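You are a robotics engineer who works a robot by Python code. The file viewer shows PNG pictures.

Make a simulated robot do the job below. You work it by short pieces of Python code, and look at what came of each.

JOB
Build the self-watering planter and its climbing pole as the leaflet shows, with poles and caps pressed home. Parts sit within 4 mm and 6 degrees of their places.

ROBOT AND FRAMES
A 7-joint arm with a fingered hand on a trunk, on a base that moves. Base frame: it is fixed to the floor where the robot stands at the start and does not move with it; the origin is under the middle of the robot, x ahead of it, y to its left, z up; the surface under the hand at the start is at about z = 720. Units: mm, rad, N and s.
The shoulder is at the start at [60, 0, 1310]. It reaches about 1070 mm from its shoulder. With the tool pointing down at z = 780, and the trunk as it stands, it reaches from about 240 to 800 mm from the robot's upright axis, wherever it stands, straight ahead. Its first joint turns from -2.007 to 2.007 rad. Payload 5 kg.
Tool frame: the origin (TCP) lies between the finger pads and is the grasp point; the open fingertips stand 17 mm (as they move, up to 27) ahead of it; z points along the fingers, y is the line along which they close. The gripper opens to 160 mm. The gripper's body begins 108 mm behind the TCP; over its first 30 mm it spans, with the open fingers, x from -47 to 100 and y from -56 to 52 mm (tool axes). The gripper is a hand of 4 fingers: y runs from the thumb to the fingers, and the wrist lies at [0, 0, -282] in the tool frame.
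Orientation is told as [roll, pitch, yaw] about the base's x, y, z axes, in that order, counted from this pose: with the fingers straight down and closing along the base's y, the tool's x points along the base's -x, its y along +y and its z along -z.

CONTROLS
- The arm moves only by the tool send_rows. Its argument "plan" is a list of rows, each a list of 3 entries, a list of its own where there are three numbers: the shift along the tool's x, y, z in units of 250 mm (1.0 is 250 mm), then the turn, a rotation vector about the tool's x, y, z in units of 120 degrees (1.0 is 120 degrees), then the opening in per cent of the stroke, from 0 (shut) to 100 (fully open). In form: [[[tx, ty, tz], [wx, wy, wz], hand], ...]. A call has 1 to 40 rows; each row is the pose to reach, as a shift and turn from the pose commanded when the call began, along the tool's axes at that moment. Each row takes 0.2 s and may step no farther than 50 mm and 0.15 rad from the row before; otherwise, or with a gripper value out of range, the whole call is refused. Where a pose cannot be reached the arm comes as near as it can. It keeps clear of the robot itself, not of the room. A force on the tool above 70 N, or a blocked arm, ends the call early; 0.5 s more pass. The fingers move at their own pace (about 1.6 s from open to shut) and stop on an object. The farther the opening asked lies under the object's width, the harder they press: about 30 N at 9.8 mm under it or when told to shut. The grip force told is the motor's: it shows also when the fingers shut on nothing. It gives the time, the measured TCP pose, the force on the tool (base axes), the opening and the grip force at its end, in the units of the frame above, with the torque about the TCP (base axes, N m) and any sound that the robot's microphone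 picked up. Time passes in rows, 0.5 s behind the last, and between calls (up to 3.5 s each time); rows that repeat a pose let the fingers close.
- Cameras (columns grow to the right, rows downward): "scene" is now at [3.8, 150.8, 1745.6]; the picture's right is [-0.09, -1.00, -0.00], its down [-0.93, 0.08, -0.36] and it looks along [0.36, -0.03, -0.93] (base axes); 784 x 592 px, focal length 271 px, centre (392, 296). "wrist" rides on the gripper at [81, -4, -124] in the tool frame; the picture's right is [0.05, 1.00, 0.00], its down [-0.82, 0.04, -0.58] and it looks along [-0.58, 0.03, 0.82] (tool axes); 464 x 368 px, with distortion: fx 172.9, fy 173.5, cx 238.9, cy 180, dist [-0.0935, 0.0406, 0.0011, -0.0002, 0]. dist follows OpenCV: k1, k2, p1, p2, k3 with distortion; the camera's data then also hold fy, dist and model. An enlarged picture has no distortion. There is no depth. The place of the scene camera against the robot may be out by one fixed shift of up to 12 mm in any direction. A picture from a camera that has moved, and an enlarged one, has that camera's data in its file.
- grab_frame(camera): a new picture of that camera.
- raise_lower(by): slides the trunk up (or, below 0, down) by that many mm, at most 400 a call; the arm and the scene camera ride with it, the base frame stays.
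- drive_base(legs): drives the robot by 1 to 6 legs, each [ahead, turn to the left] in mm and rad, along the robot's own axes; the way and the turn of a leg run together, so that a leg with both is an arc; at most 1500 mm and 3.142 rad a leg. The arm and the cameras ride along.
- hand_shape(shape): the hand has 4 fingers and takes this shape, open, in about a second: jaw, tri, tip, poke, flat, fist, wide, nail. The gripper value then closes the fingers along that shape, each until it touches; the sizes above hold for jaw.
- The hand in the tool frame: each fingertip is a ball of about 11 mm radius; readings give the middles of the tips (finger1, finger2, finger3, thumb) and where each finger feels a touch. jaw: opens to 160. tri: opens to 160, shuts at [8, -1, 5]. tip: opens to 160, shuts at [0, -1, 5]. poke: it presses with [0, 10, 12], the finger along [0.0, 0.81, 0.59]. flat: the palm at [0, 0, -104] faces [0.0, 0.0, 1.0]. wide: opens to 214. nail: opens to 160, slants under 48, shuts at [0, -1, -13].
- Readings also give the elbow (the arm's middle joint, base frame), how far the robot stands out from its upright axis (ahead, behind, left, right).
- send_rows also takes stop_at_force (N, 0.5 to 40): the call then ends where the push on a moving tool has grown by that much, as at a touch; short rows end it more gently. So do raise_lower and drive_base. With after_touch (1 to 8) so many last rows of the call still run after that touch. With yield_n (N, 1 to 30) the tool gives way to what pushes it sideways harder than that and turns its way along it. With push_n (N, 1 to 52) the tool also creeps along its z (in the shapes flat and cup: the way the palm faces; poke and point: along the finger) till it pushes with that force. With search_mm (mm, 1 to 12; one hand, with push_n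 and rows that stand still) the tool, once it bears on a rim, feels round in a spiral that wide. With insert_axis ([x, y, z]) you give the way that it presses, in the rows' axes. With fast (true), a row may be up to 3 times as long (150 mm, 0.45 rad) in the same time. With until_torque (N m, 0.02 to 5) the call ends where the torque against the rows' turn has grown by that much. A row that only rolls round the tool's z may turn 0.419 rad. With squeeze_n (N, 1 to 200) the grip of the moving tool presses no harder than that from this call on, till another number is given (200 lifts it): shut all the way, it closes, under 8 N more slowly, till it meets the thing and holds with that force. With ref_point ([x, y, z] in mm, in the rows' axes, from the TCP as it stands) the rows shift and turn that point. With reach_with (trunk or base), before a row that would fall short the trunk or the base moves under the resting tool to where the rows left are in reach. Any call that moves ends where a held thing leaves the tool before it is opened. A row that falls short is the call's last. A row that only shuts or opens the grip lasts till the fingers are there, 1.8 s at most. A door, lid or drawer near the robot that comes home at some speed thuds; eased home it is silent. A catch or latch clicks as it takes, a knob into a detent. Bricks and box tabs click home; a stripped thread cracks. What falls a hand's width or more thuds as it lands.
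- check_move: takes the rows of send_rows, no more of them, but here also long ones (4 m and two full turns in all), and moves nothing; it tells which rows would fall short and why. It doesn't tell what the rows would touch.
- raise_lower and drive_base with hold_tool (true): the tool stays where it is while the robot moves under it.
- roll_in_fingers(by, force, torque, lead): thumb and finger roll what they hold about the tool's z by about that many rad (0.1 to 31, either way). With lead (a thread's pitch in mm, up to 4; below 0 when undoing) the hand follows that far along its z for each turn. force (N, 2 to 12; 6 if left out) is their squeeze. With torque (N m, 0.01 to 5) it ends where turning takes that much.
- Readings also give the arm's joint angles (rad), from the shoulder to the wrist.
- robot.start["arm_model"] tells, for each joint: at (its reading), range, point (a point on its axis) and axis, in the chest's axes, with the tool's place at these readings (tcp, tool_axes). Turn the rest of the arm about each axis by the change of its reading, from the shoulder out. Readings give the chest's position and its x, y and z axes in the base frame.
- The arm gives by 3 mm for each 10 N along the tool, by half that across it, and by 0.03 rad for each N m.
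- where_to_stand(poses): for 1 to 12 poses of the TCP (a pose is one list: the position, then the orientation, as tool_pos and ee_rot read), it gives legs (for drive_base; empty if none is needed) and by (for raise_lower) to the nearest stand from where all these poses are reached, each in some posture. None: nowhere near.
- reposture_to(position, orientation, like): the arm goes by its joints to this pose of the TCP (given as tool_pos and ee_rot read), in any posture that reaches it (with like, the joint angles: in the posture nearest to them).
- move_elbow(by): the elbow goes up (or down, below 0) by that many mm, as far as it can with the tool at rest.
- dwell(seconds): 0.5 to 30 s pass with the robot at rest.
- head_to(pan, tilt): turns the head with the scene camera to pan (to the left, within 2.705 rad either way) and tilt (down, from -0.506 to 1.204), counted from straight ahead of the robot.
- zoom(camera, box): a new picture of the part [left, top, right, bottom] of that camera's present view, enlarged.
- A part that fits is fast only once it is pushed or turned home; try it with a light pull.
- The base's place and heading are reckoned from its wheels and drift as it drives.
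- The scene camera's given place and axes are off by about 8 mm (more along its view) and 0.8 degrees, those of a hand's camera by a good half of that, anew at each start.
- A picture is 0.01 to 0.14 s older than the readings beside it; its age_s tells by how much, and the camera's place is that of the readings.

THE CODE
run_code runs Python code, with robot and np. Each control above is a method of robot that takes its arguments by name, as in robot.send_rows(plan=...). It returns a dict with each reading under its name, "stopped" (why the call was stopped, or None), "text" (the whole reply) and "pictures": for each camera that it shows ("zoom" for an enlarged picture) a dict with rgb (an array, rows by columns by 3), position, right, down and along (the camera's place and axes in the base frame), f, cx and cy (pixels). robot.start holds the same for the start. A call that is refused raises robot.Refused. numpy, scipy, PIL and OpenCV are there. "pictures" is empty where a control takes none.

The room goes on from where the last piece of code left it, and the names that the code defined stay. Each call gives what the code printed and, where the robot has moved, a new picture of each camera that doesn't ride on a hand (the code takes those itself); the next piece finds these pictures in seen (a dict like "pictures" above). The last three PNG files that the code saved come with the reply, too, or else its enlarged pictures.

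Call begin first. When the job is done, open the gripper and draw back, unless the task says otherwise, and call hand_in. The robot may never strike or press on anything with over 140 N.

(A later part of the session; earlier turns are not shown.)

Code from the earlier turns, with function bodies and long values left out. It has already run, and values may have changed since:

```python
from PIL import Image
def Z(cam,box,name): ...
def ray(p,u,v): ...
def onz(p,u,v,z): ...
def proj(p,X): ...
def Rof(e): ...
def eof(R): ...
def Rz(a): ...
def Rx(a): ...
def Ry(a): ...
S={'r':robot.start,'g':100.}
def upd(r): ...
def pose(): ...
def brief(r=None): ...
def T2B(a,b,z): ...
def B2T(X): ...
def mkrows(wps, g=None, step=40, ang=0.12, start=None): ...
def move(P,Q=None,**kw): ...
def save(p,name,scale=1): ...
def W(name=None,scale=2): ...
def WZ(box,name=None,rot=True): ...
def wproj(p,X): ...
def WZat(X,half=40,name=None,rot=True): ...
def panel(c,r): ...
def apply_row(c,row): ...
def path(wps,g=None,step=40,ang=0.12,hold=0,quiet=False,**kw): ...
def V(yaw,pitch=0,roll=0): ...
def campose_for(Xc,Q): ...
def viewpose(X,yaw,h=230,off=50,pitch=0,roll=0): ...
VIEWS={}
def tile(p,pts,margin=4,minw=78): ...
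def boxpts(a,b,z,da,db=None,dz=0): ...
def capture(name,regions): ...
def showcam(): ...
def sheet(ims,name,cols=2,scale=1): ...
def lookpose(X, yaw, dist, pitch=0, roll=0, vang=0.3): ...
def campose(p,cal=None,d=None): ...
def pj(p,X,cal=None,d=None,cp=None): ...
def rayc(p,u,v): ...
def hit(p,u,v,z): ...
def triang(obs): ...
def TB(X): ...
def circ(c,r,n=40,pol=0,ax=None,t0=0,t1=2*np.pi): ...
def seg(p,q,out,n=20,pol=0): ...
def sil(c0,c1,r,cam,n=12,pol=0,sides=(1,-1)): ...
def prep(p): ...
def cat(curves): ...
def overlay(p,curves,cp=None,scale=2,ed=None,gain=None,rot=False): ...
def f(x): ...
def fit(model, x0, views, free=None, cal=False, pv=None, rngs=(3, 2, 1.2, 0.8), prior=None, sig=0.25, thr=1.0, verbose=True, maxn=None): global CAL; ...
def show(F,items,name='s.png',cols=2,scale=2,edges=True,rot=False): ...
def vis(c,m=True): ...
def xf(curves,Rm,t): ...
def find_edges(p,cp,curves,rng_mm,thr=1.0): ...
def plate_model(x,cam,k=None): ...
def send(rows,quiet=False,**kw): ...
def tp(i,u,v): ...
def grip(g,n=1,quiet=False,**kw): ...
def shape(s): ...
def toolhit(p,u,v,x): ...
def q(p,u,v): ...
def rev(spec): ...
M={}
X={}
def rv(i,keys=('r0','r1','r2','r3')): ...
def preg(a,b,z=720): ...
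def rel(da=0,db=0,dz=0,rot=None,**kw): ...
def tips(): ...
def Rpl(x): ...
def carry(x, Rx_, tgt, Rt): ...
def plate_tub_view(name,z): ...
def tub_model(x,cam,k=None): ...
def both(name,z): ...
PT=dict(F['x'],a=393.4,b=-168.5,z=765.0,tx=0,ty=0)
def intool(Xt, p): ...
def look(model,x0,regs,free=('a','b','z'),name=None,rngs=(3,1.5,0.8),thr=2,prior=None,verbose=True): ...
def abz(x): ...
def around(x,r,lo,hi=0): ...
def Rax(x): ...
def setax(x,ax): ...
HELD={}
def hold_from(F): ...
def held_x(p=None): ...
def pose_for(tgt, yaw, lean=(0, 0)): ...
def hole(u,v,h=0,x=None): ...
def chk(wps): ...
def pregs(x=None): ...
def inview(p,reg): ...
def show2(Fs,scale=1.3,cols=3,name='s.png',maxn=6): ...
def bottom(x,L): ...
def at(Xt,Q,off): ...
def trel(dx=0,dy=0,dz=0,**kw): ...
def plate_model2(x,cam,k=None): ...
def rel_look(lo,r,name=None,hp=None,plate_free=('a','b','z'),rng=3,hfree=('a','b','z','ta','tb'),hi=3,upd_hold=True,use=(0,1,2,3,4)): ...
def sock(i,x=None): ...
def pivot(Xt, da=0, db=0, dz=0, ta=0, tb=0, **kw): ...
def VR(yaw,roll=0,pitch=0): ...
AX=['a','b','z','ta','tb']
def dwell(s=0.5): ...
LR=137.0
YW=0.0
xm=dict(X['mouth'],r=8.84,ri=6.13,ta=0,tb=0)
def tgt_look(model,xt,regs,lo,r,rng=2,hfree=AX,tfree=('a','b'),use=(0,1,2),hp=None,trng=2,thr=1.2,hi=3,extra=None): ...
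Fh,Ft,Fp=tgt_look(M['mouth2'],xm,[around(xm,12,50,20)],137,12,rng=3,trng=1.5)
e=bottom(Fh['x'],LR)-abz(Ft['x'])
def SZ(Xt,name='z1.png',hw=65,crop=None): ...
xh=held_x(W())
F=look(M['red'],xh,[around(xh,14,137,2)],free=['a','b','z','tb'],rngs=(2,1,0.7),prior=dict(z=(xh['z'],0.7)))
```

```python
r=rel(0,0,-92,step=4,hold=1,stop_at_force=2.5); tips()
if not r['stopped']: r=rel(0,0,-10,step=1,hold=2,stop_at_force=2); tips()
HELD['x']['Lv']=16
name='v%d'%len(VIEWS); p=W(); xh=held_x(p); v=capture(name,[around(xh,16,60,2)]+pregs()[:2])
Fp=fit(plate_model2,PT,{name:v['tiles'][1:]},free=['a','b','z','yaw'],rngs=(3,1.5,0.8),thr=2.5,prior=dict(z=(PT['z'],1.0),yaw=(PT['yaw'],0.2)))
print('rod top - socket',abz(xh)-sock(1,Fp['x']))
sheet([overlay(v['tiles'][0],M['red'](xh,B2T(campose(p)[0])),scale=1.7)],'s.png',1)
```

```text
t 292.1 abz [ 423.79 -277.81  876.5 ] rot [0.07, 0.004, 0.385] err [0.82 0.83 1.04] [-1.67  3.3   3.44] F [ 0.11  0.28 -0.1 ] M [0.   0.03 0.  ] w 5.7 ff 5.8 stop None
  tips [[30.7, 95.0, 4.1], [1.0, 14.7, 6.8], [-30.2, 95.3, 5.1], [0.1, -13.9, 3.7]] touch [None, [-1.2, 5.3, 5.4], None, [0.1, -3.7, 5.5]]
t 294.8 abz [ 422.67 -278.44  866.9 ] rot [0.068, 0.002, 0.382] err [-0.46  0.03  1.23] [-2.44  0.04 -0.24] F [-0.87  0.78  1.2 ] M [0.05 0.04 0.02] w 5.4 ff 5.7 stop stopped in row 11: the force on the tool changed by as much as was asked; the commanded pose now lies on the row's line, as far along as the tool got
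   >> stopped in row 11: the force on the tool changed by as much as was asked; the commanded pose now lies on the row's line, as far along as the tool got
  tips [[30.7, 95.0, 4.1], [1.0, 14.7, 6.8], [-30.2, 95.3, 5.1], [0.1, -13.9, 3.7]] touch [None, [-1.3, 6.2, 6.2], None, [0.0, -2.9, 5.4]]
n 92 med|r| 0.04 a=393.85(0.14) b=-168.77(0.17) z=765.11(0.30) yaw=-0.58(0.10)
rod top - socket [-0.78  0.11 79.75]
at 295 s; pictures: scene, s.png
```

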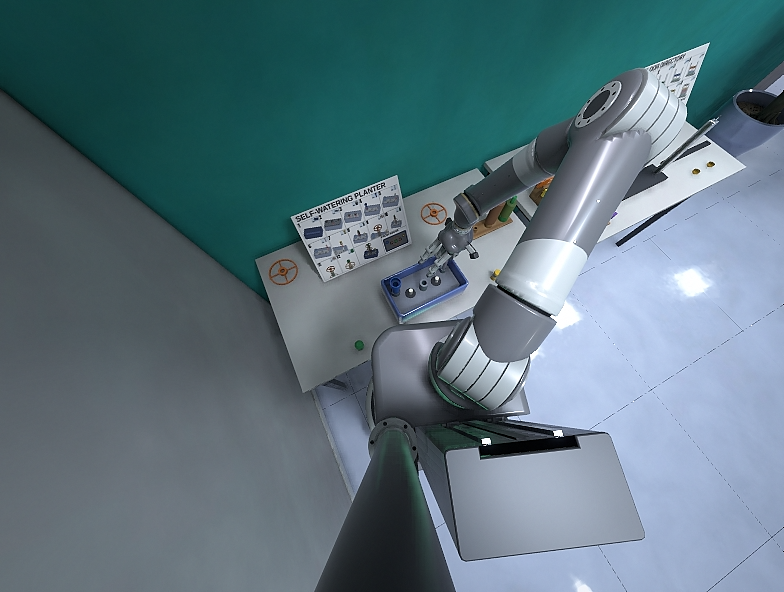

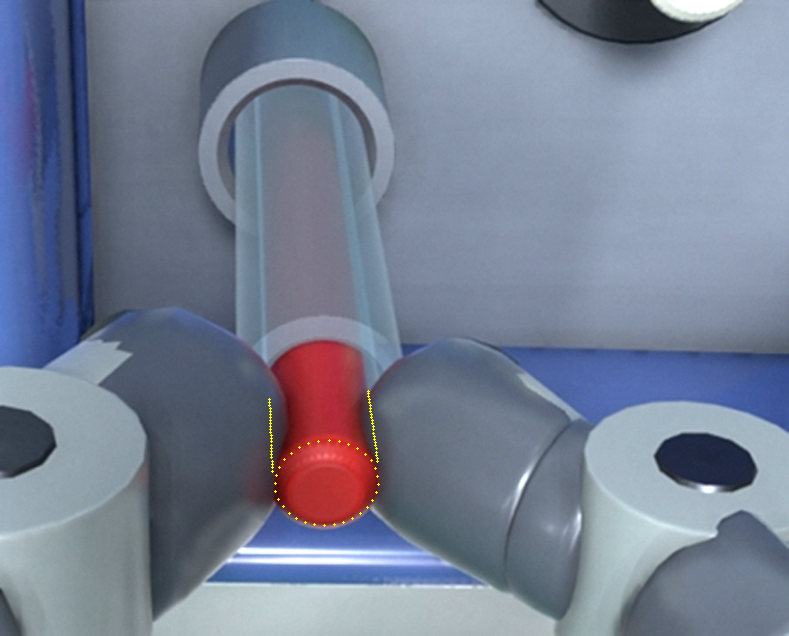

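```python
grip(24,2); rel(dz=25,step=8,stop_at_force=3,quiet=True)
move(T2B(415,-276,905),V(0),hold=1)
xr=dict(X['red'],a=422,b=-276.6,z=868.6,Lv=15,ta=0,tb=0)
v=capture('m2',[around(xr,14,80,2)]+pregs()[:2])
Fp=fit(plate_model2,PT,{'m2':v['tiles'][1:]},free=['a','b','z','yaw'],rngs=(3,1.5,0.8),thr=2.5,prior=dict(z=(PT['z'],1.0),yaw=(PT['yaw'],0.2))); d=abz(Fp['x'])-abz(PT)
M['gauge']=rev(lambda x:[('r',0,x['r'],'near'),('c',-50,-3,x['r'],16),('r',x['h']-0.8,4.95,'far'),('c',4,x['h']-2,5.05,5)])
F=fit(M['gauge'],dict(xm,h=17.7,a=422+d[0],b=-276.6+d[1],z=850.9+d[2]),{'m2':v['tiles'][:1]},free=['a','b','h'],rngs=(2,1,0.6),thr=1.2); print(abz(F['x'])-d)
ims=[overlay(v['tiles'][0],M['gauge'](F['x'],B2T(campose(v['tiles'][0])[0])),scale=1.3)]
YREG=[boxpts(309,-468,720,18,18,62)]
path([(T2B(400,-330,930),V(0)),(T2B(300,-468,860),V(0))],hold=1); capture('y0',YREG); print(S['r']['joint angles'])
move(T2B(309,-440,850),VR(-1.5,0,-0.35),hold=1); capture('y1',YREG); print(S['r']['joint angles'])
sheet(ims+[overlay(VIEWS[k]['tiles'][0],None,scale=1.3) for k in ('y0','y1')],'s.png',3)
```

```text
t 296.4 abz [ 422.71 -278.35  866.7 ] rot [0.07, 0.001, 0.381] err [ 0.04  0.09 -0.2 ] [ 2.23 -0.18 -1.  ] F [ 0.61 -0.35  0.  ] M [ 0.02  0.01 -0.01] w 37.9 ff 0.1 stop None
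t 298.6 abz [ 415.48 -276.22  904.9 ] rot [-0.002, -0.003, 0.381] err [ 0.48 -0.22 -0.1 ] [-0.74 -3.53  1.  ] F [-0.22  1.06 -0.2 ] M [ 0.01 -0.04 -0.01] w 38.1 ff 0.0 stop None
n 97 med|r| 0.03 a=393.03(0.15) b=-168.59(0.15) z=764.79(0.35) yaw=-0.53(0.10)
n 70 med|r| 0.04 a=421.77(0.24) b=-275.91(0.09) h=18.63(0.56)
[ 421.95 -276.63  850.9 ]
t 300.5 abz [ 300.21 -469.12  860.  ] rot [0.002, -0.002, 0.383] err [ 0.21 -1.12  0.  ] [ 2.6  -1.11  3.  ] F [0.43 0.26 0.2 ] M [-0.02  0.02 -0.04] w 38.1 ff 0.0 stop None
[1.066, 1.037, 0.449, 1.84, -1.061, 0.565, -2.068]
t 303.5 abz [ 308.37 -439.53  849.9 ] rot [0.001, -0.351, -1.123] err [-0.63  0.47 -0.1 ] [-0.49 -1.28 -2.66] F [-0.74 -0.24  0.3 ] M [-0.01 -0.01  0.02] w 38.1 ff 0.0 stop None
[0.195, 1.002, -0.349, 2.122, -0.168, -0.251, -0.506]
at 304 s; pictures: scene, s.png
```

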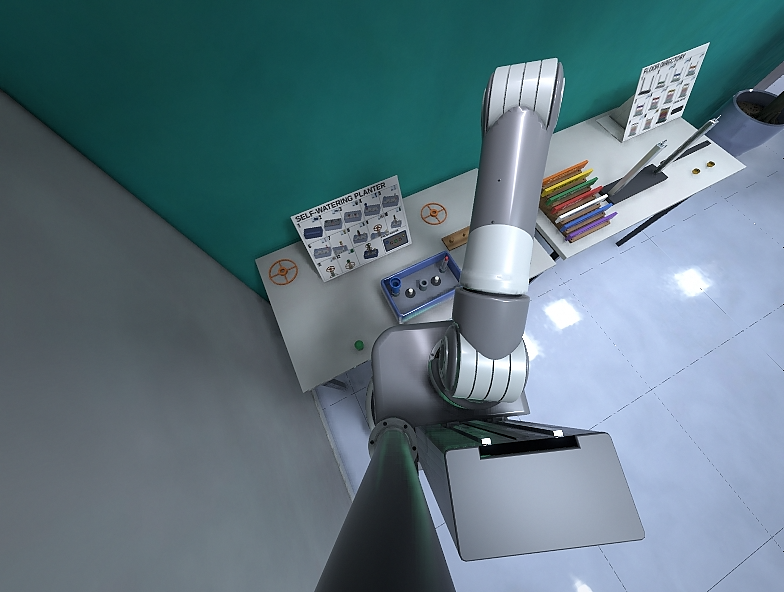

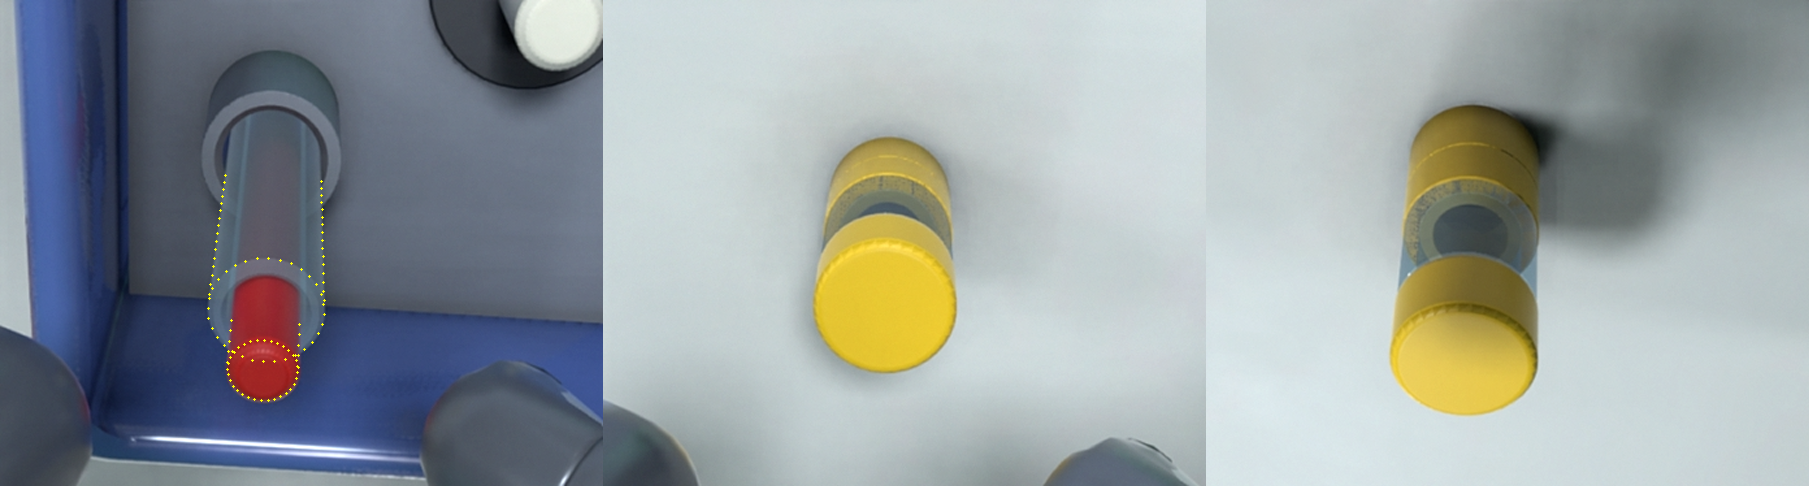

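```python
yt=[VIEWS[k]['tiles'][0] for k in ('y0','y1')]
top=triang([(yt[0],(885-603)/1.3,308/1.3),(yt[1],(1464-1206)/1.3,362/1.3)]); print(top)
M['ycap']=rev(lambda x:[('r',-1,x['r']-0.2,'far'),('c',-x['L']+2,-3,x['r'],20),('r',-x['L'],x['r'],'near'),('r',-x['h1'],x['r'],'near'),('r',-x['h2'],x['r'],'near'),('r',-x['h3'],x['r'],'near')])
x0=dict(a=top[0][0],b=top[0][1],z=top[0][2],r=12.5,L=top[0][2]-720.4,h1=15,h2=35,h3=47)
F=fit(M['ycap'],x0,{'y0':[yt[0]],'y1':[yt[1]]},free=['a','b','z','r','L'],pv=(0.8,0.0012),rngs=(2,1.2),thr=3)
show(F,[('y0',0),('y1',0)])
```

```text
(array([ 307.13, -466.19,  776.37]), [0.18, 0.18])
n 216 med|r| 0.14 a=307.26(0.69) b=-466.66(0.79) z=777.44(1.40) r=12.11(0.11) L=57.02(0.53)
at 304 s; pictures: s.png
```

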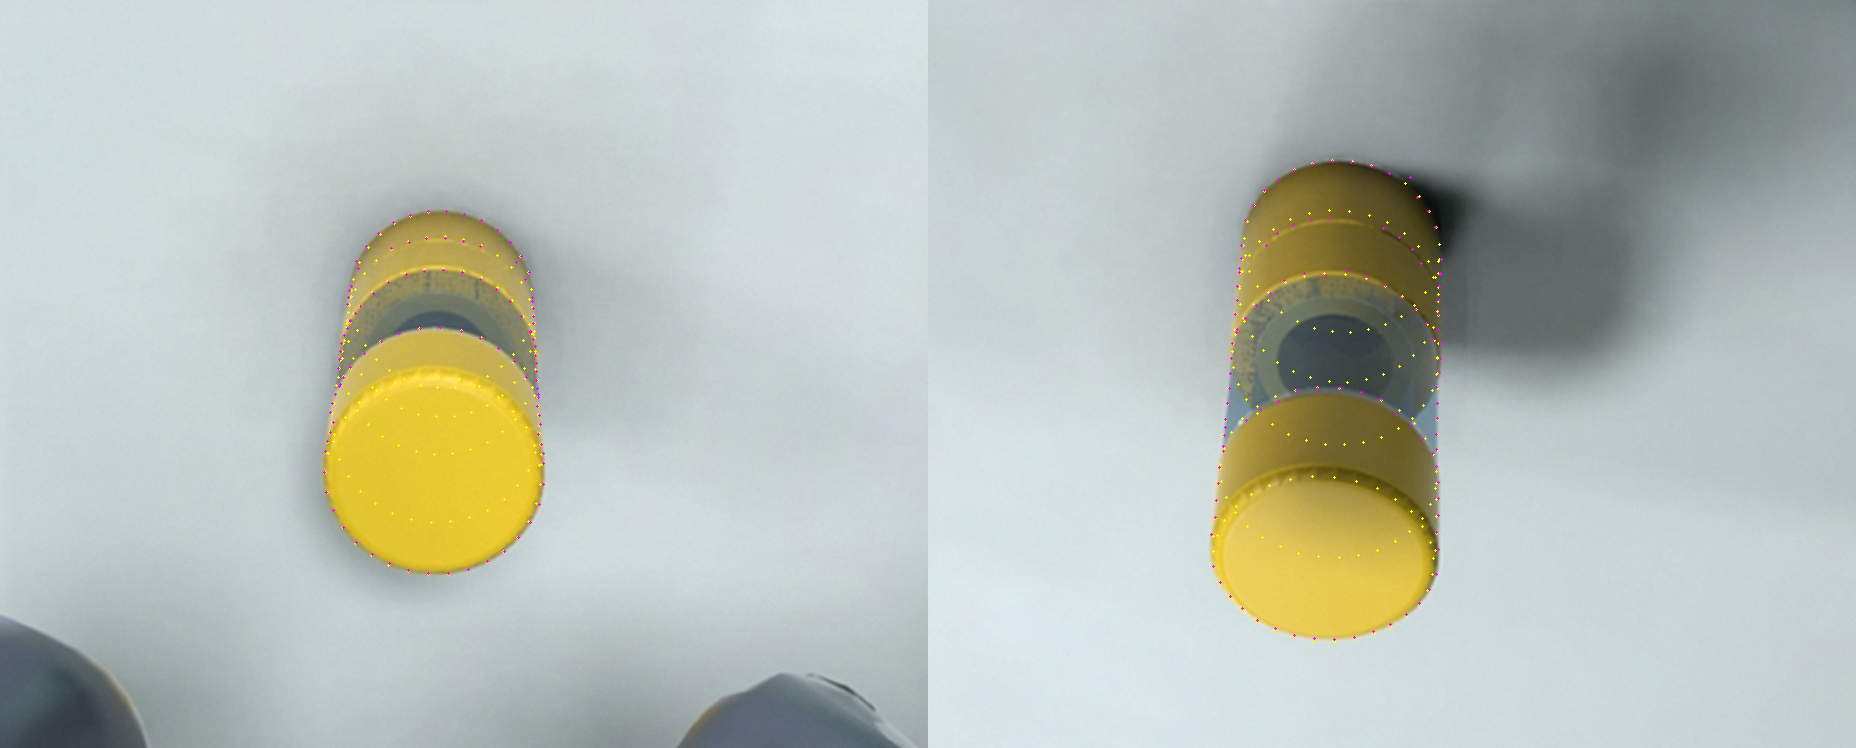

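```python
X['ycap']=dict(F['x'],h1=14.8,h2=35.2,h3=45.7,ta=0,tb=0,z=777.4,L=57); xy=X['ycap']
M['ycap']=rev(lambda x:[('r',-1,x['r']-0.2,'far'),('c',-x['L']+2,-18,x['r'],20),('r',-x['L'],x['r'],'near'),('r',-x['h1'],x['r'],'near'),('r',-x['h2'],x['r'],'near')])
Qg=VR(-1.5,0.035); grip(30,1,quiet=True)
path([at(abz(xy),Qg,[0,0,70]),at(abz(xy),Qg,[0,-1,30])],step=20,hold=1); print(S['r']['joint angles'])
def centre(model,x,regf,goal,zprior,n=3,tol=(0.6,0.9,1.2),free=('a','b','z'),first_stop=3):
    F=look(model,x,[regf(x)],free=free,rngs=(3.5,2,1,0.7),prior=dict(z=(zprior,0.7)))
    it=intool(abz(F['x']),F['p']); print('in tool',it); d=it-goal
    r=trel(*d,step=5,hold=1,stop_at_force=first_stop)
    if r['stopped']: return F,None
    for i in range(n):
        F=look(model,F['x'],[regf(x)],free=free,rngs=(3,2,1,0.7),prior=dict(z=(zprior,0.7)))
        it=intool(abz(F['x']),F['p']); print('in tool',it); d=it-goal
        if np.all(np.abs(d)<tol) or i==n-1: break
        trel(d[0]*0.8,d[1]*0.8,d[2]*0.6,hold=2,quiet=True)
    return F,d
F,d=centre(M['ycap'],xy,lambda x:around(x,22,58,2),np.array([0,-1,-4.]),777.4)
if d is not None and abs(d[0])<1:
    grip(0,9,squeeze_n=12); tips()
    F=look(M['ycap'],F['x'],[around(xy,22,58,2)],free=AX,rngs=(4,2,1,0.7),prior=dict(z=(F['x']['z'],0.7))); hold_from(F)
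show2([F],cols=1,scale=1.7)
```

```text
t 306.2 abz [ 306.6  -467.15  807.6 ] rot [0.033, 0.002, -1.121] err [-0.61 -0.48  0.18] [ 0.93  2.67 -1.  ] F [0.32 0.52 0.6 ] M [-0.01 -0.01 -0.02] w 46.6 ff 0.1 stop None
[0.827, 1.1, 0.157, 1.777, -0.483, 0.326, -0.902]
n 95 med|r| 0.15 a=307.00(0.11) b=-466.55(0.28) z=777.26(0.58)
in tool [ 0.23  1.02 29.6 ]
t 308.0 abz [ 310.61 -466.81  774.2 ] rot [0.033, 0.002, -1.121] err [ 0.37 -0.52  0.25] [ 0.74  2.14 -0.8 ] F [-0.28 -0.43  0.2 ] M [-0.01 -0.01  0.03] w 46.6 ff 0.1 stop None
n 93 med|r| 0.16 a=308.91(0.11) b=-467.83(0.31) z=777.25(0.54)
in tool [ 0.45 -2.31 -3.21]
n 95 med|r| 0.12 a=307.70(0.10) b=-465.64(0.31) z=777.11(0.56)
in tool [ 0.   -0.91 -3.97]
t 311.5 abz [ 310.07 -464.66  773.1 ] rot [0.033, 0.0, -1.121] err [ 0.67  1.17 -0.33] [-0.96  0.67 -0.51] F [-0.52 -0.76 -0.2 ] M [ 0.01  0.01 -0.01] w 20.0 ff 11.7 stop None
  tips [[29.8, 98.3, 4.5], [0.1, 22.1, 6.7], [-30.2, 97.7, 4.3], [0.0, -21.4, 4.6]] touch [None, [-1.9, 14.1, 5.4], None, [0.4, -10.2, 4.9]]
n 90 med|r| 0.12 a=311.42(0.26) b=-466.20(0.48) z=777.11(0.58) ta=3.65(0.42) tb=-0.18(0.50)
  held: ref in tool [-0.79  2.64 -3.86] axis in tool (deg) [ 0.46 -5.57]
at 312 s; pictures: scene, s.png
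```

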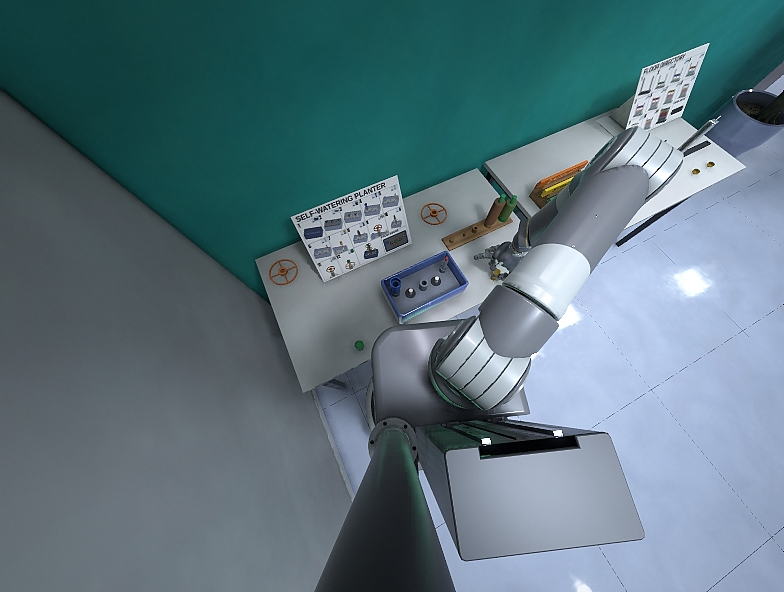

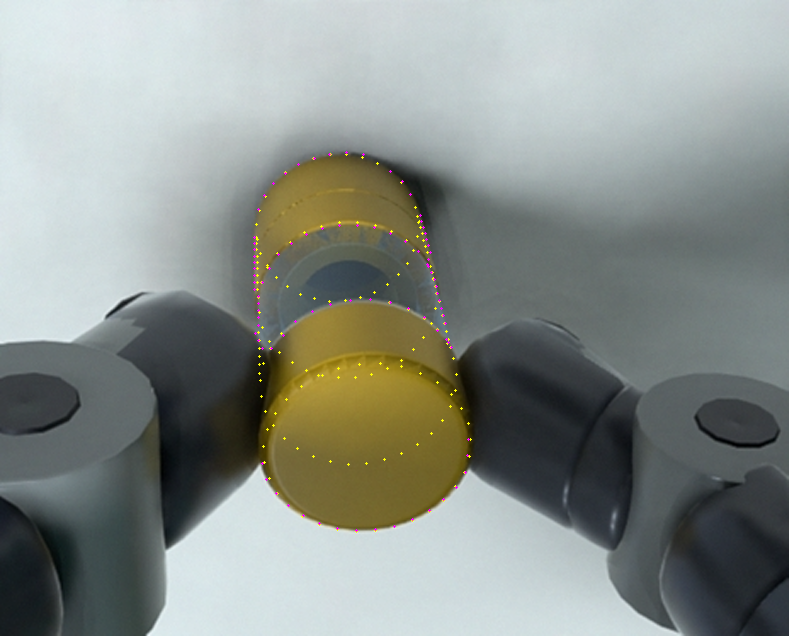

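```python
rel(dz=30,step=8,quiet=True); rel(dz=150,step=25,hold=1); tips()
xh=held_x(W()); F=look(M['ycap'],xh,[around(xh,20,58,2)],free=AX,rngs=(4,2,1,0.7),prior=dict(z=(xh['z'],0.5))); hold_from(F)
xg=dict(xm,a=422.0,b=-276.6,z=850.9,h=18.2); YW=0
path([pose_for([370,-370,965],-0.7),pose_for(abz(xg)+[0,0,57+55],YW)],step=25,ang=0.1,quiet=True)
move(*pose_for(abz(xg)+[0,0,57+38],YW),step=10,hold=2); print(S['r']['joint angles']); tips()
M['gauge2']=rev(lambda x:[('r',0,x['r'],'near'),('c',-50,-3,x['r'],20)])
Fh,Ft,Fp=tgt_look(M['gauge2'],xg,[around(xg,12,55,30)],58,16,rng=3)
e=bottom(Fh['x'],57)-abz(Ft['x']); print('bottom - mouth',e)
show2([Fh,Ft,Fp],cols=3,maxn=3)
```

```text
t 314.7 abz [ 308.64 -465.81  954.  ] rot [0.033, 0.0, -1.121] err [-0.69 -0.01  0.67] [-0.62  0.43 -0.33] F [ 0.39 -0.91 -0.5 ] M [-0.03  0.04  0.01] w 20.0 ff 11.8 stop None
  tips [[29.8, 98.3, 4.5], [0.1, 22.1, 6.7], [-30.2, 97.7, 4.3], [0.0, -21.4, 4.6]] touch [None, [-1.1, 14.4, 5.3], None, [1.0, -10.6, 4.8]]
n 91 med|r| 0.17 a=309.80(0.25) b=-467.26(0.41) z=957.55(0.45) ta=3.62(0.40) tb=-0.04(0.45)
  held: ref in tool [-0.68  2.63 -3.98] axis in tool (deg) [ 0.36 -5.37]
t 319.2 abz [ 421.   -278.85  941.3 ] rot [0.091, -0.006, 0.378] err [-0.34 -0.01 -0.39] [-2.73 -0.87 -1.73] F [-0.84  0.33  0.  ] M [-0.01 -0.01 -0.01] w 20.0 ff 11.9 stop None
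[0.766, 0.822, 0.56, 2.059, -0.867, 0.595, -1.798]
  tips [[29.8, 98.3, 4.5], [0.1, 22.1, 6.7], [-30.2, 97.7, 4.3], [0.0, -21.4, 4.6]] touch [None, [-0.2, 14.3, 5.3], None, [1.2, -11.0, 4.9]]
n 91 med|r| 0.18 a=423.20(0.42) b=-276.20(0.26) z=945.79(0.46) ta=0.33(0.46) tb=0.05(0.43)
n 139 med|r| 0.05 a=394.75(0.11) b=-168.59(0.15) z=765.26(0.30) yaw=-0.51(0.06)
n 51 med|r| 0.07 a=423.67(0.23) b=-275.94(0.11)
  target in plate terms [ 422.12 -276.64  850.9 ]
  held: ref in tool [-0.95  2.58 -4.02] axis in tool (deg) [ 0.69 -5.26]
bottom - mouth [-0.8  -0.32 37.64]
at 319 s; pictures: scene, s.png
```

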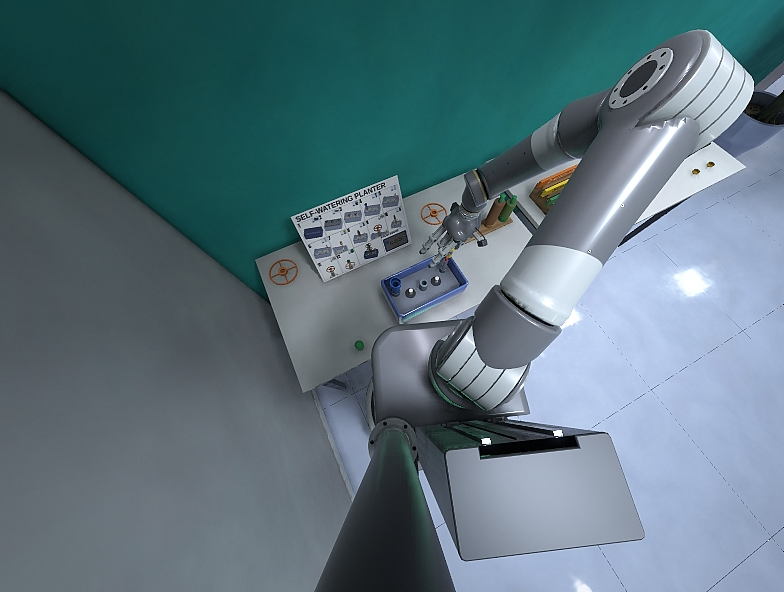

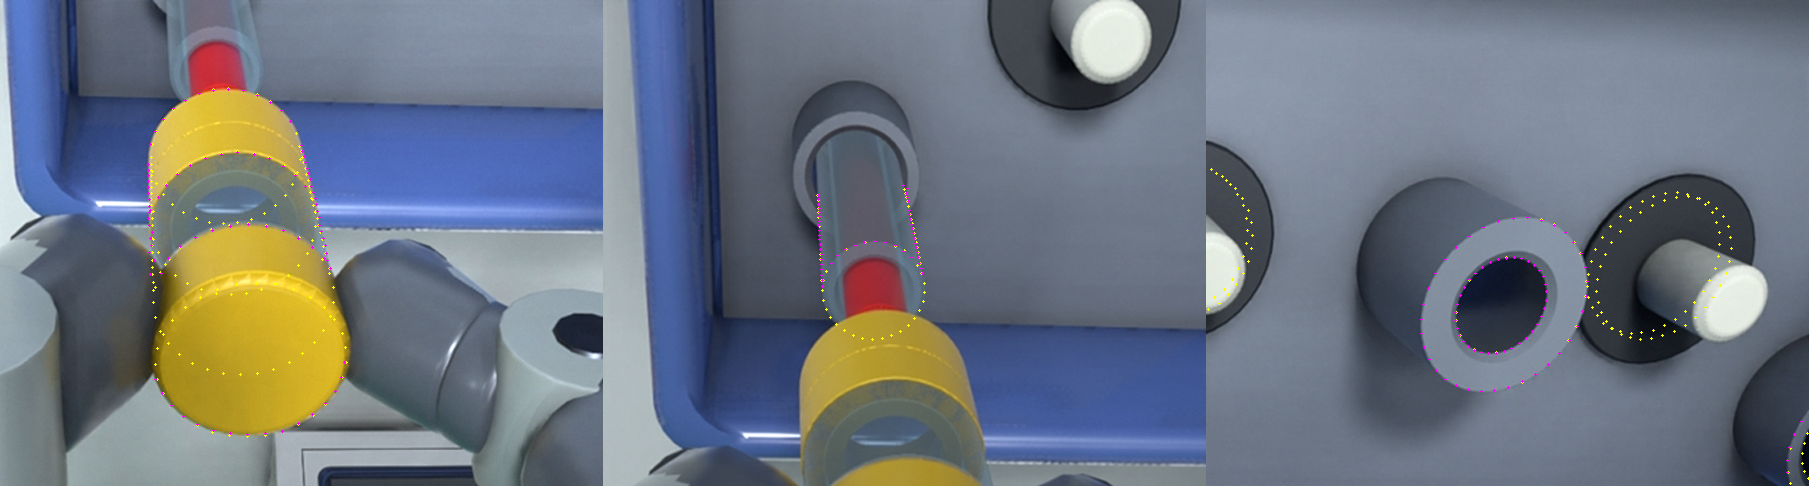

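```python
r=rel(-e[0],-e[1],-12,step=4,quiet=True,stop_at_force=2); r=rel(dz=-e[2]+12+10,step=2,hold=2,stop_at_force=2)
M['gauge3']=rev(lambda x:[('c',-50,-12,x['r'],20)])
xg.update(a=422.1,b=-276.64)
Fh,Ft,Fp=tgt_look(M['gauge3'],xg,[around(xg,12,55,30)],58,16,rng=2,tfree=('b',))
e=bottom(Fh['x'],57)-abz(Ft['x']); print('bottom - mouth',e)
show2([Fh,Ft,Fp],cols=3,maxn=3)
```

```text
t 322.8 abz [ 421.47 -279.04  915.  ] rot [0.091, -0.005, 0.379] err [-0.78 -0.53  1.05] [-2.23  0.11 -0.3 ] F [-0.45 -0.04  0.1 ] M [0.01 0.01 0.02] w 19.7 ff 11.7 stop None
n 93 med|r| 0.16 a=422.27(0.41) b=-277.30(0.24) z=918.65(0.46) ta=0.32(0.46) tb=-2.23(0.42)
n 120 med|r| 0.04 a=393.13(0.12) b=-169.03(0.16) z=765.51(0.30) yaw=-0.62(0.07)
n 37 med|r| 0.04 b=-276.39(0.11)
  target in plate terms [ 422.1  -276.67  850.9 ]
  held: ref in tool [-0.88  1.42 -4.14] axis in tool (deg) [ 0.66 -2.94]
bottom - mouth [-0.09  1.31 10.28]
at 323 s; pictures: scene, s.png
```

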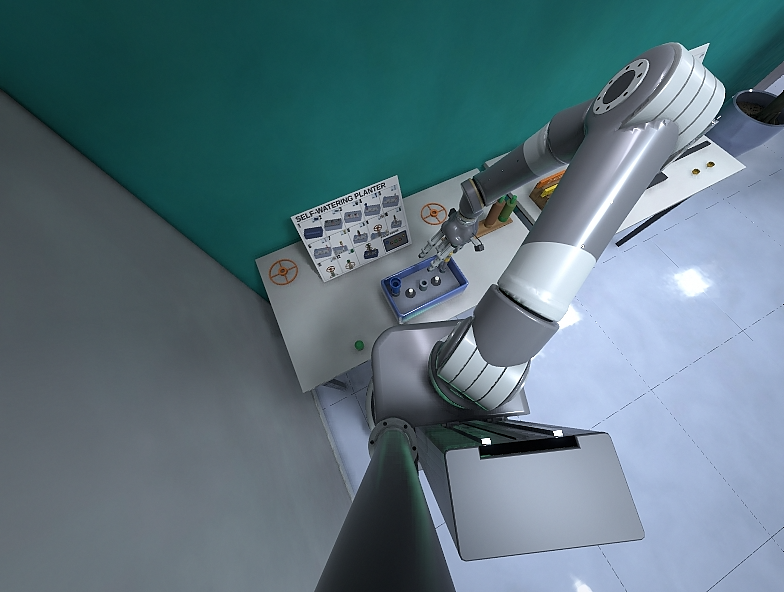

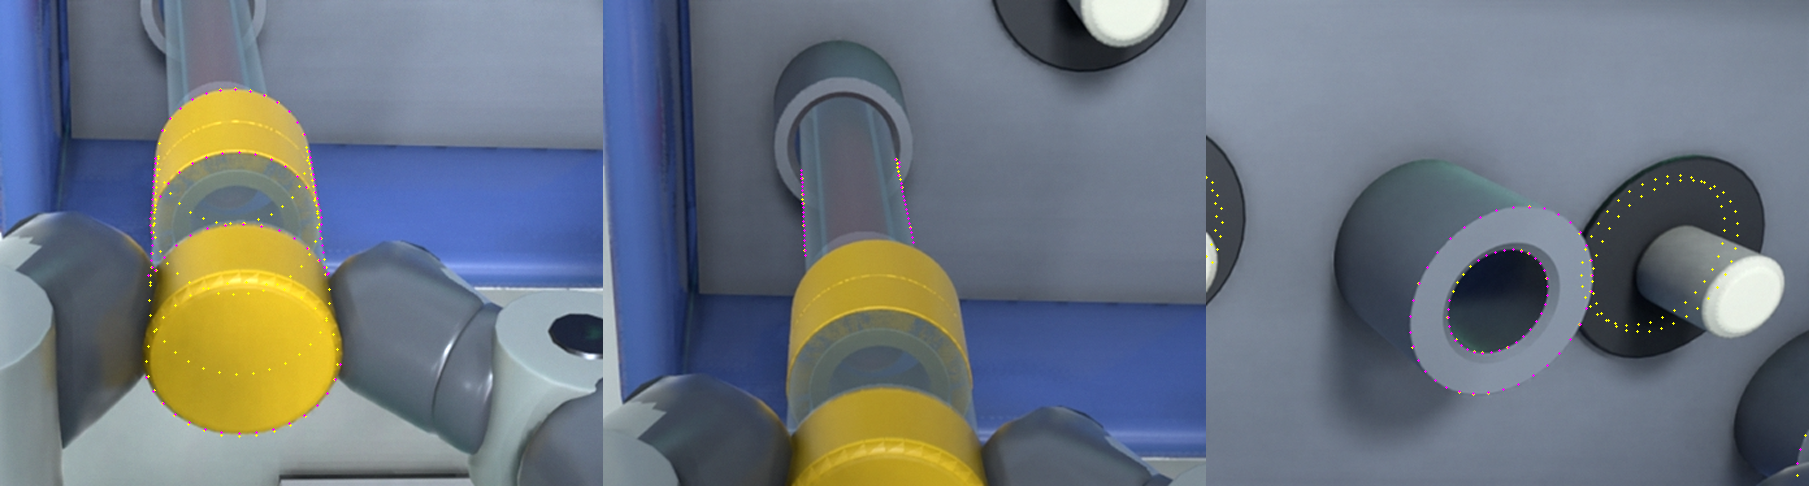

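```python
pivot(bottom(Fh['x'],57),0,-1.2,-1.5,tb=1.9,hold=2)
Fh,Ft,Fp=tgt_look(M['gauge3'],xg,[around(xg,12,55,30)],58,16,rng=2.5,tfree=('b',))
e=bottom(Fh['x'],57)-abz(Ft['x']); print('bottom - mouth',e)
if np.hypot(*e[:2])>0.6:
    rel(-e[0]*0.8,-e[1]*0.8,0,hold=2)
    Fh,Ft,Fp=tgt_look(M['gauge3'],xg,[around(xg,12,55,30)],58,16,rng=2.5,tfree=('b',))
    e=bottom(Fh['x'],57)-abz(Ft['x']); print('bottom - mouth',e)
if np.hypot(*e[:2])<0.9:
    r=rel(0,0,-e[2]-14,step=1.2,hold=2,stop_at_force=3); tips()
    Fh,Ft,Fp=tgt_look(M['gauge3'],xg,[around(xg,12,55,30)],58,16,rng=2.5,tfree=())if False else (None,None,None)
    Fh,Fp=rel_look(58,16,use=(0,1,2),plate_free=('a','b','z','yaw'),rng=2.5); e=bottom(Fh['x'],57)-(abz(xg)+abz(Fp['x'])-abz(PT)); print('bottom - mouth',e)
show2([Fh,Fp],cols=3,maxn=3)
```

```text
t 323.6 abz [ 421.93 -277.61  912.2 ] rot [0.064, 0.0, 0.379] err [-0.16  0.46 -0.55] [ 2.08  7.04 -0.41] F [ 0.43 -0.28  0.7 ] M [ 0.02 -0.02  0.  ] w 19.7 ff 12.0 stop None
n 94 med|r| 0.15 a=422.27(0.41) b=-277.57(0.24) z=917.39(0.46) ta=0.59(0.46) tb=-0.79(0.42)
n 116 med|r| 0.05 a=393.67(0.12) b=-169.02(0.16) z=765.86(0.31) yaw=-0.59(0.07)
n 39 med|r| 0.05 b=-276.49(0.11)
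  target in plate terms [ 422.1  -276.78  850.9 ]
  held: ref in tool [-0.86  1.46 -4.14] axis in tool (deg) [ 0.66 -2.98]
bottom - mouth [-0.89 -0.29  8.64]
t 324.2 abz [ 421.74 -278.61  913.2 ] rot [0.064, 0.0, 0.379] err [-1.02 -0.87  0.56] [ 1.67  5.63 -0.33] F [0.06 0.41 0.3 ] M [0.01 0.04 0.03] w 19.6 ff 12.0 stop None
n 93 med|r| 0.15 a=422.71(0.41) b=-276.36(0.24) z=917.20(0.46) ta=0.52(0.46) tb=-0.66(0.42)
n 116 med|r| 0.05 a=393.78(0.12) b=-169.01(0.15) z=765.70(0.30) yaw=-0.62(0.07)
n 40 med|r| 0.04 b=-276.41(0.11)
  target in plate terms [ 422.1 -276.7  850.9]
  held: ref in tool [-0.85  1.56 -4.15] axis in tool (deg) [ 0.66 -3.05]
bottom - mouth [-0.48  0.71  8.6 ]
t 328.8 abz [ 422.13 -277.9   892.3 ] rot [0.061, -0.009, 0.377] err [-0.43  0.01  2.15] [ 1.87 -4.97 -2.27] F [0.93 0.71 1.5 ] M [-0.01  0.04 -0.02] w 19.6 ff 12.0 stop stopped in row 21: the force on the tool changed by as much as was asked; the commanded pose now lies on the row's line, as far along as the tool got
   >> stopped in row 21: the force on the tool changed by as much as was asked; the commanded pose now lies on the row's line, as far along as the tool got
  tips [[29.8, 98.3, 4.5], [0.4, 20.5, 6.1], [-30.2, 97.7, 4.3], [0.0, -21.4, 4.6]] touch [None, [-0.4, 12.7, 5.6], None, [1.3, -11.0, 5.8]]
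n 96 med|r| 0.16 a=424.46(0.48) b=-275.64(0.24) z=896.51(0.60) ta=0.92(0.48) tb=-0.07(0.41)
n 111 med|r| 0.05 a=393.97(0.12) b=-168.35(0.15) z=765.82(0.29) yaw=-0.50(0.07)
  held: ref in tool [-1.11  1.77 -4.16] axis in tool (deg) [ 1.42 -3.44]
bottom - mouth [  0.67   0.11 -12.21]
at 329 s; pictures: scene, s.png
```

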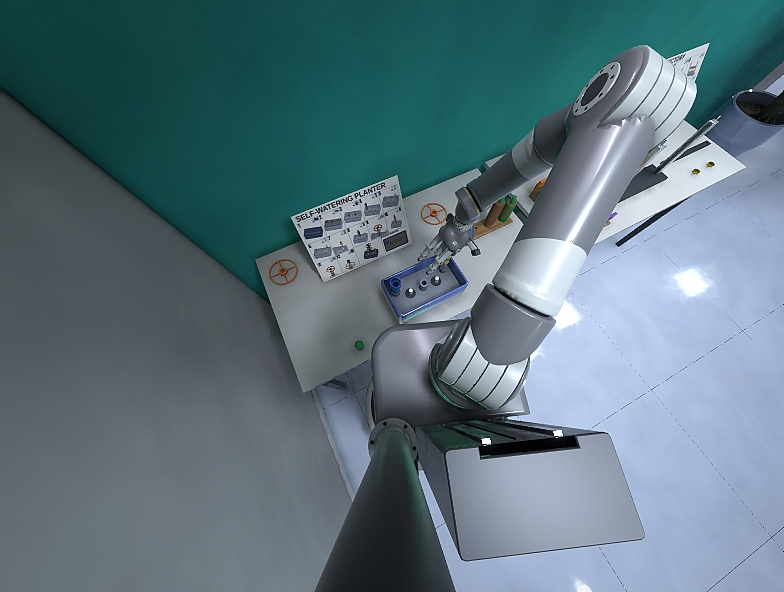

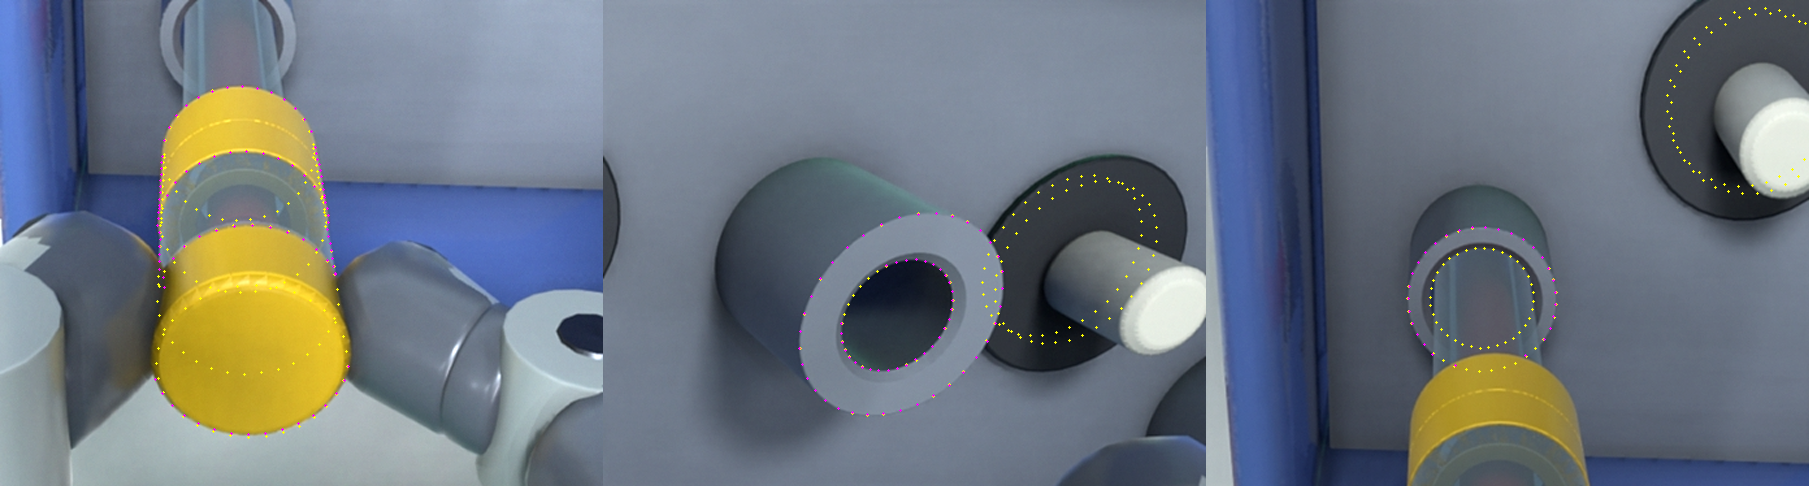

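```python
def capdepth():
    Fh,Fp=rel_look(58,16,use=(0,1,2),plate_free=('a','b','z','yaw'),rng=2); e=bottom(Fh['x'],57)-(abz(xg)+abz(Fp['x'])-abz(PT)); print('bottom - mouth',e); return Fh,Fp
rel(-0.6,0,-2,step=0.7,hold=3); print(S['r'].get('mean force')); tips()
rel(0,0,-2.5,step=0.7,hold=3); print(S['r'].get('mean force')); tips()
Fh,Fp=capdepth()
show2([Fh],cols=1,scale=1.7)
```

```text
t 330.1 abz [ 423.42 -279.28  891.5 ] rot [0.061, -0.011, 0.377] err [ 1.88 -1.37  1.2 ] [ 0.74 -1.86  0.  ] F [0.43 0.8  5.1 ] M [0.02 0.   0.04] w 20.9 ff 12.3 stop None
[-0.34, -0.12, 5.51]
  tips [[29.8, 98.3, 4.5], [0.4, 20.5, 6.1], [-30.2, 97.7, 4.3], [0.0, -21.4, 4.6]] touch [None, [-0.6, 14.1, 4.2], None, [1.2, -11.0, 3.1]]
t 331.6 abz [ 423.75 -278.98  891.  ] rot [0.061, -0.011, 0.377] err [ 2.22 -1.08  3.2 ] [ 0.74 -1.86  0.  ] F [-0.32  0.56  9.3 ] M [ 0.05 -0.01 -0.01] w 21.1 ff 11.5 stop None
[-0.39, -0.21, 8.81]
  tips [[29.8, 98.3, 4.5], [-0.6, 21.4, 5.6], [-30.2, 97.7, 4.3], [0.0, -20.5, 3.6]] touch [None, [-1.2, 14.3, 5.1], None, [-0.1, -10.5, 4.4]]
n 94 med|r| 0.15 a=424.91(0.49) b=-276.38(0.26) z=895.23(0.59) ta=1.00(0.48) tb=0.25(0.44)
n 111 med|r| 0.05 a=394.27(0.12) b=-169.50(0.15) z=765.26(0.28) yaw=-0.52(0.08)
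  held: ref in tool [-1.68  2.48 -4.26] axis in tool (deg) [ 1.69 -3.72]
bottom - mouth [  0.75   0.22 -12.92]
at 332 s; pictures: scene, s.png
```

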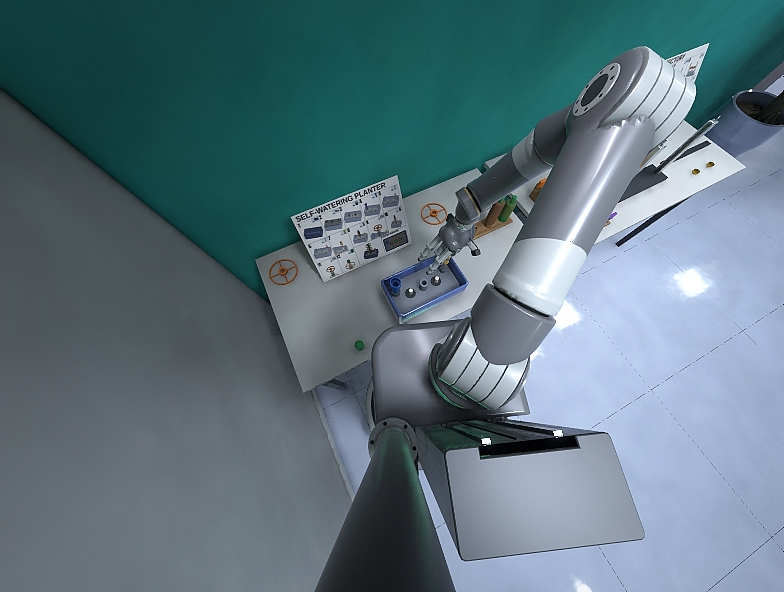

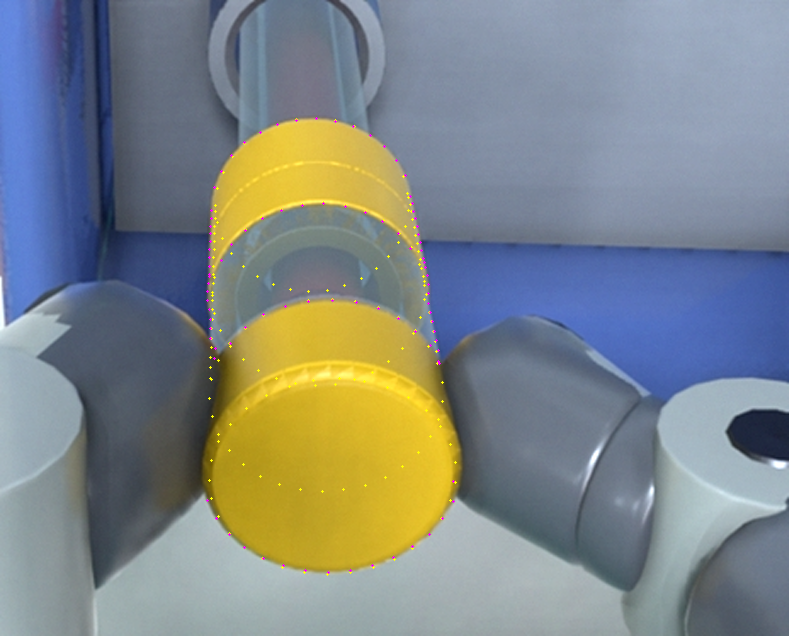

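```python
rel(0,0,3.6,step=1.5,hold=2); print(S['r'].get('mean force'))
grip(30,2); rel(dz=35,step=10,stop_at_force=3,quiet=True)
xy2=dict(Fh['x'],ta=0,tb=0,a=422.5,b=-276.6,z=895.5)
move(T2B(422,-277,930),V(0),hold=1)
def measure_top(model,x,reg,zs=1.5,free=AX,use=(0,1,2),rngs=(3,1.5,0.7)):
    name='v%d'%len(VIEWS); p=W(); pre=[g for i,g in enumerate(pregs()) if i in use and inview(p,g)]
    v=capture(name,[reg]+pre)
    Fp=fit(plate_model2,PT,{name:v['tiles'][1:]},free=['a','b','z','yaw'],rngs=(3,1.5,0.8),thr=2.5,prior=dict(z=(PT['z'],1.0),yaw=(PT['yaw'],0.2)),verbose=False); Fp['name']=name
    d=abz(Fp['x'])-abz(PT); x0=dict(x); x0['a'],x0['b'],x0['z']=abz(x)+d
    F=fit(model,x0,{name:v['tiles'][:1]},free=list(free),rngs=rngs,thr=2,prior=dict(z=(x0['z'],zs))); F['name']=name; F['p']=v['tiles'][0]
    print('  in plate terms',abz(F['x'])-d,'plate shift',d,'in tool',intool(abz(F['x']),F['p'])); F['d']=d; return F
F=measure_top(M['ycap'],xy2,around(xy2,16,60,2),zs=3)
grip(0,6,squeeze_n=8); tips()
show2([F],cols=1,scale=1.7)
```

```text
t 332.7 abz [ 423.12 -278.94  891.8 ] rot [0.061, -0.009, 0.377] err [ 1.58 -1.04  0.4 ] [0. 0. 0.] F [0.54 0.54 1.7 ] M [-0.    0.02  0.03] w 21.0 ff 12.3 stop None
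[-0.23, 0.14, 1.77]
t 334.4 abz [ 422.51 -278.59  891.2 ] rot [0.061, -0.009, 0.377] err [ 0.18 -0.17 -0.4 ] [0. 0. 0.] F [ 0.45 -0.5  -0.8 ] M [-0.   -0.03 -0.02] w 48.0 ff 0.1 stop None
   >> heard: snap
t 337.0 abz [ 423.6 -277.2  930.8] rot [0.0, 0.002, 0.38] err [ 1.6 -0.2  0.8] [-0.74  1.86 -0.  ] F [ 0.43  0.26 -1.1 ] M [-0.03  0.03  0.  ] w 47.8 ff 0.0 stop None
n 96 med|r| 0.18 a=422.99(0.73) b=-276.27(0.22) z=897.40(1.30) ta=0.37(0.50) tb=0.08(0.39)
  in plate terms [ 422.34 -276.71  896.8 ] plate shift [0.65 0.44 0.59] in tool [-0.31  0.33 32.43]
t 340.7 abz [ 423.43 -277.34  930.7 ] rot [0.0, 0.003, 0.379] err [ 1.11 -0.31  0.54] [-0.96  2.42 -1.  ] F [ 0.33 -0.24  0.5 ] M [0.01 0.04 0.01] w 0.1 ff 8.8 stop None
  tips [[29.9, 101.2, 2.1], [-0.6, 7.3, 6.0], [-30.4, 108.6, -1.2], [-0.4, -10.4, 4.0]] touch None
at 341 s; pictures: scene, s.png
```

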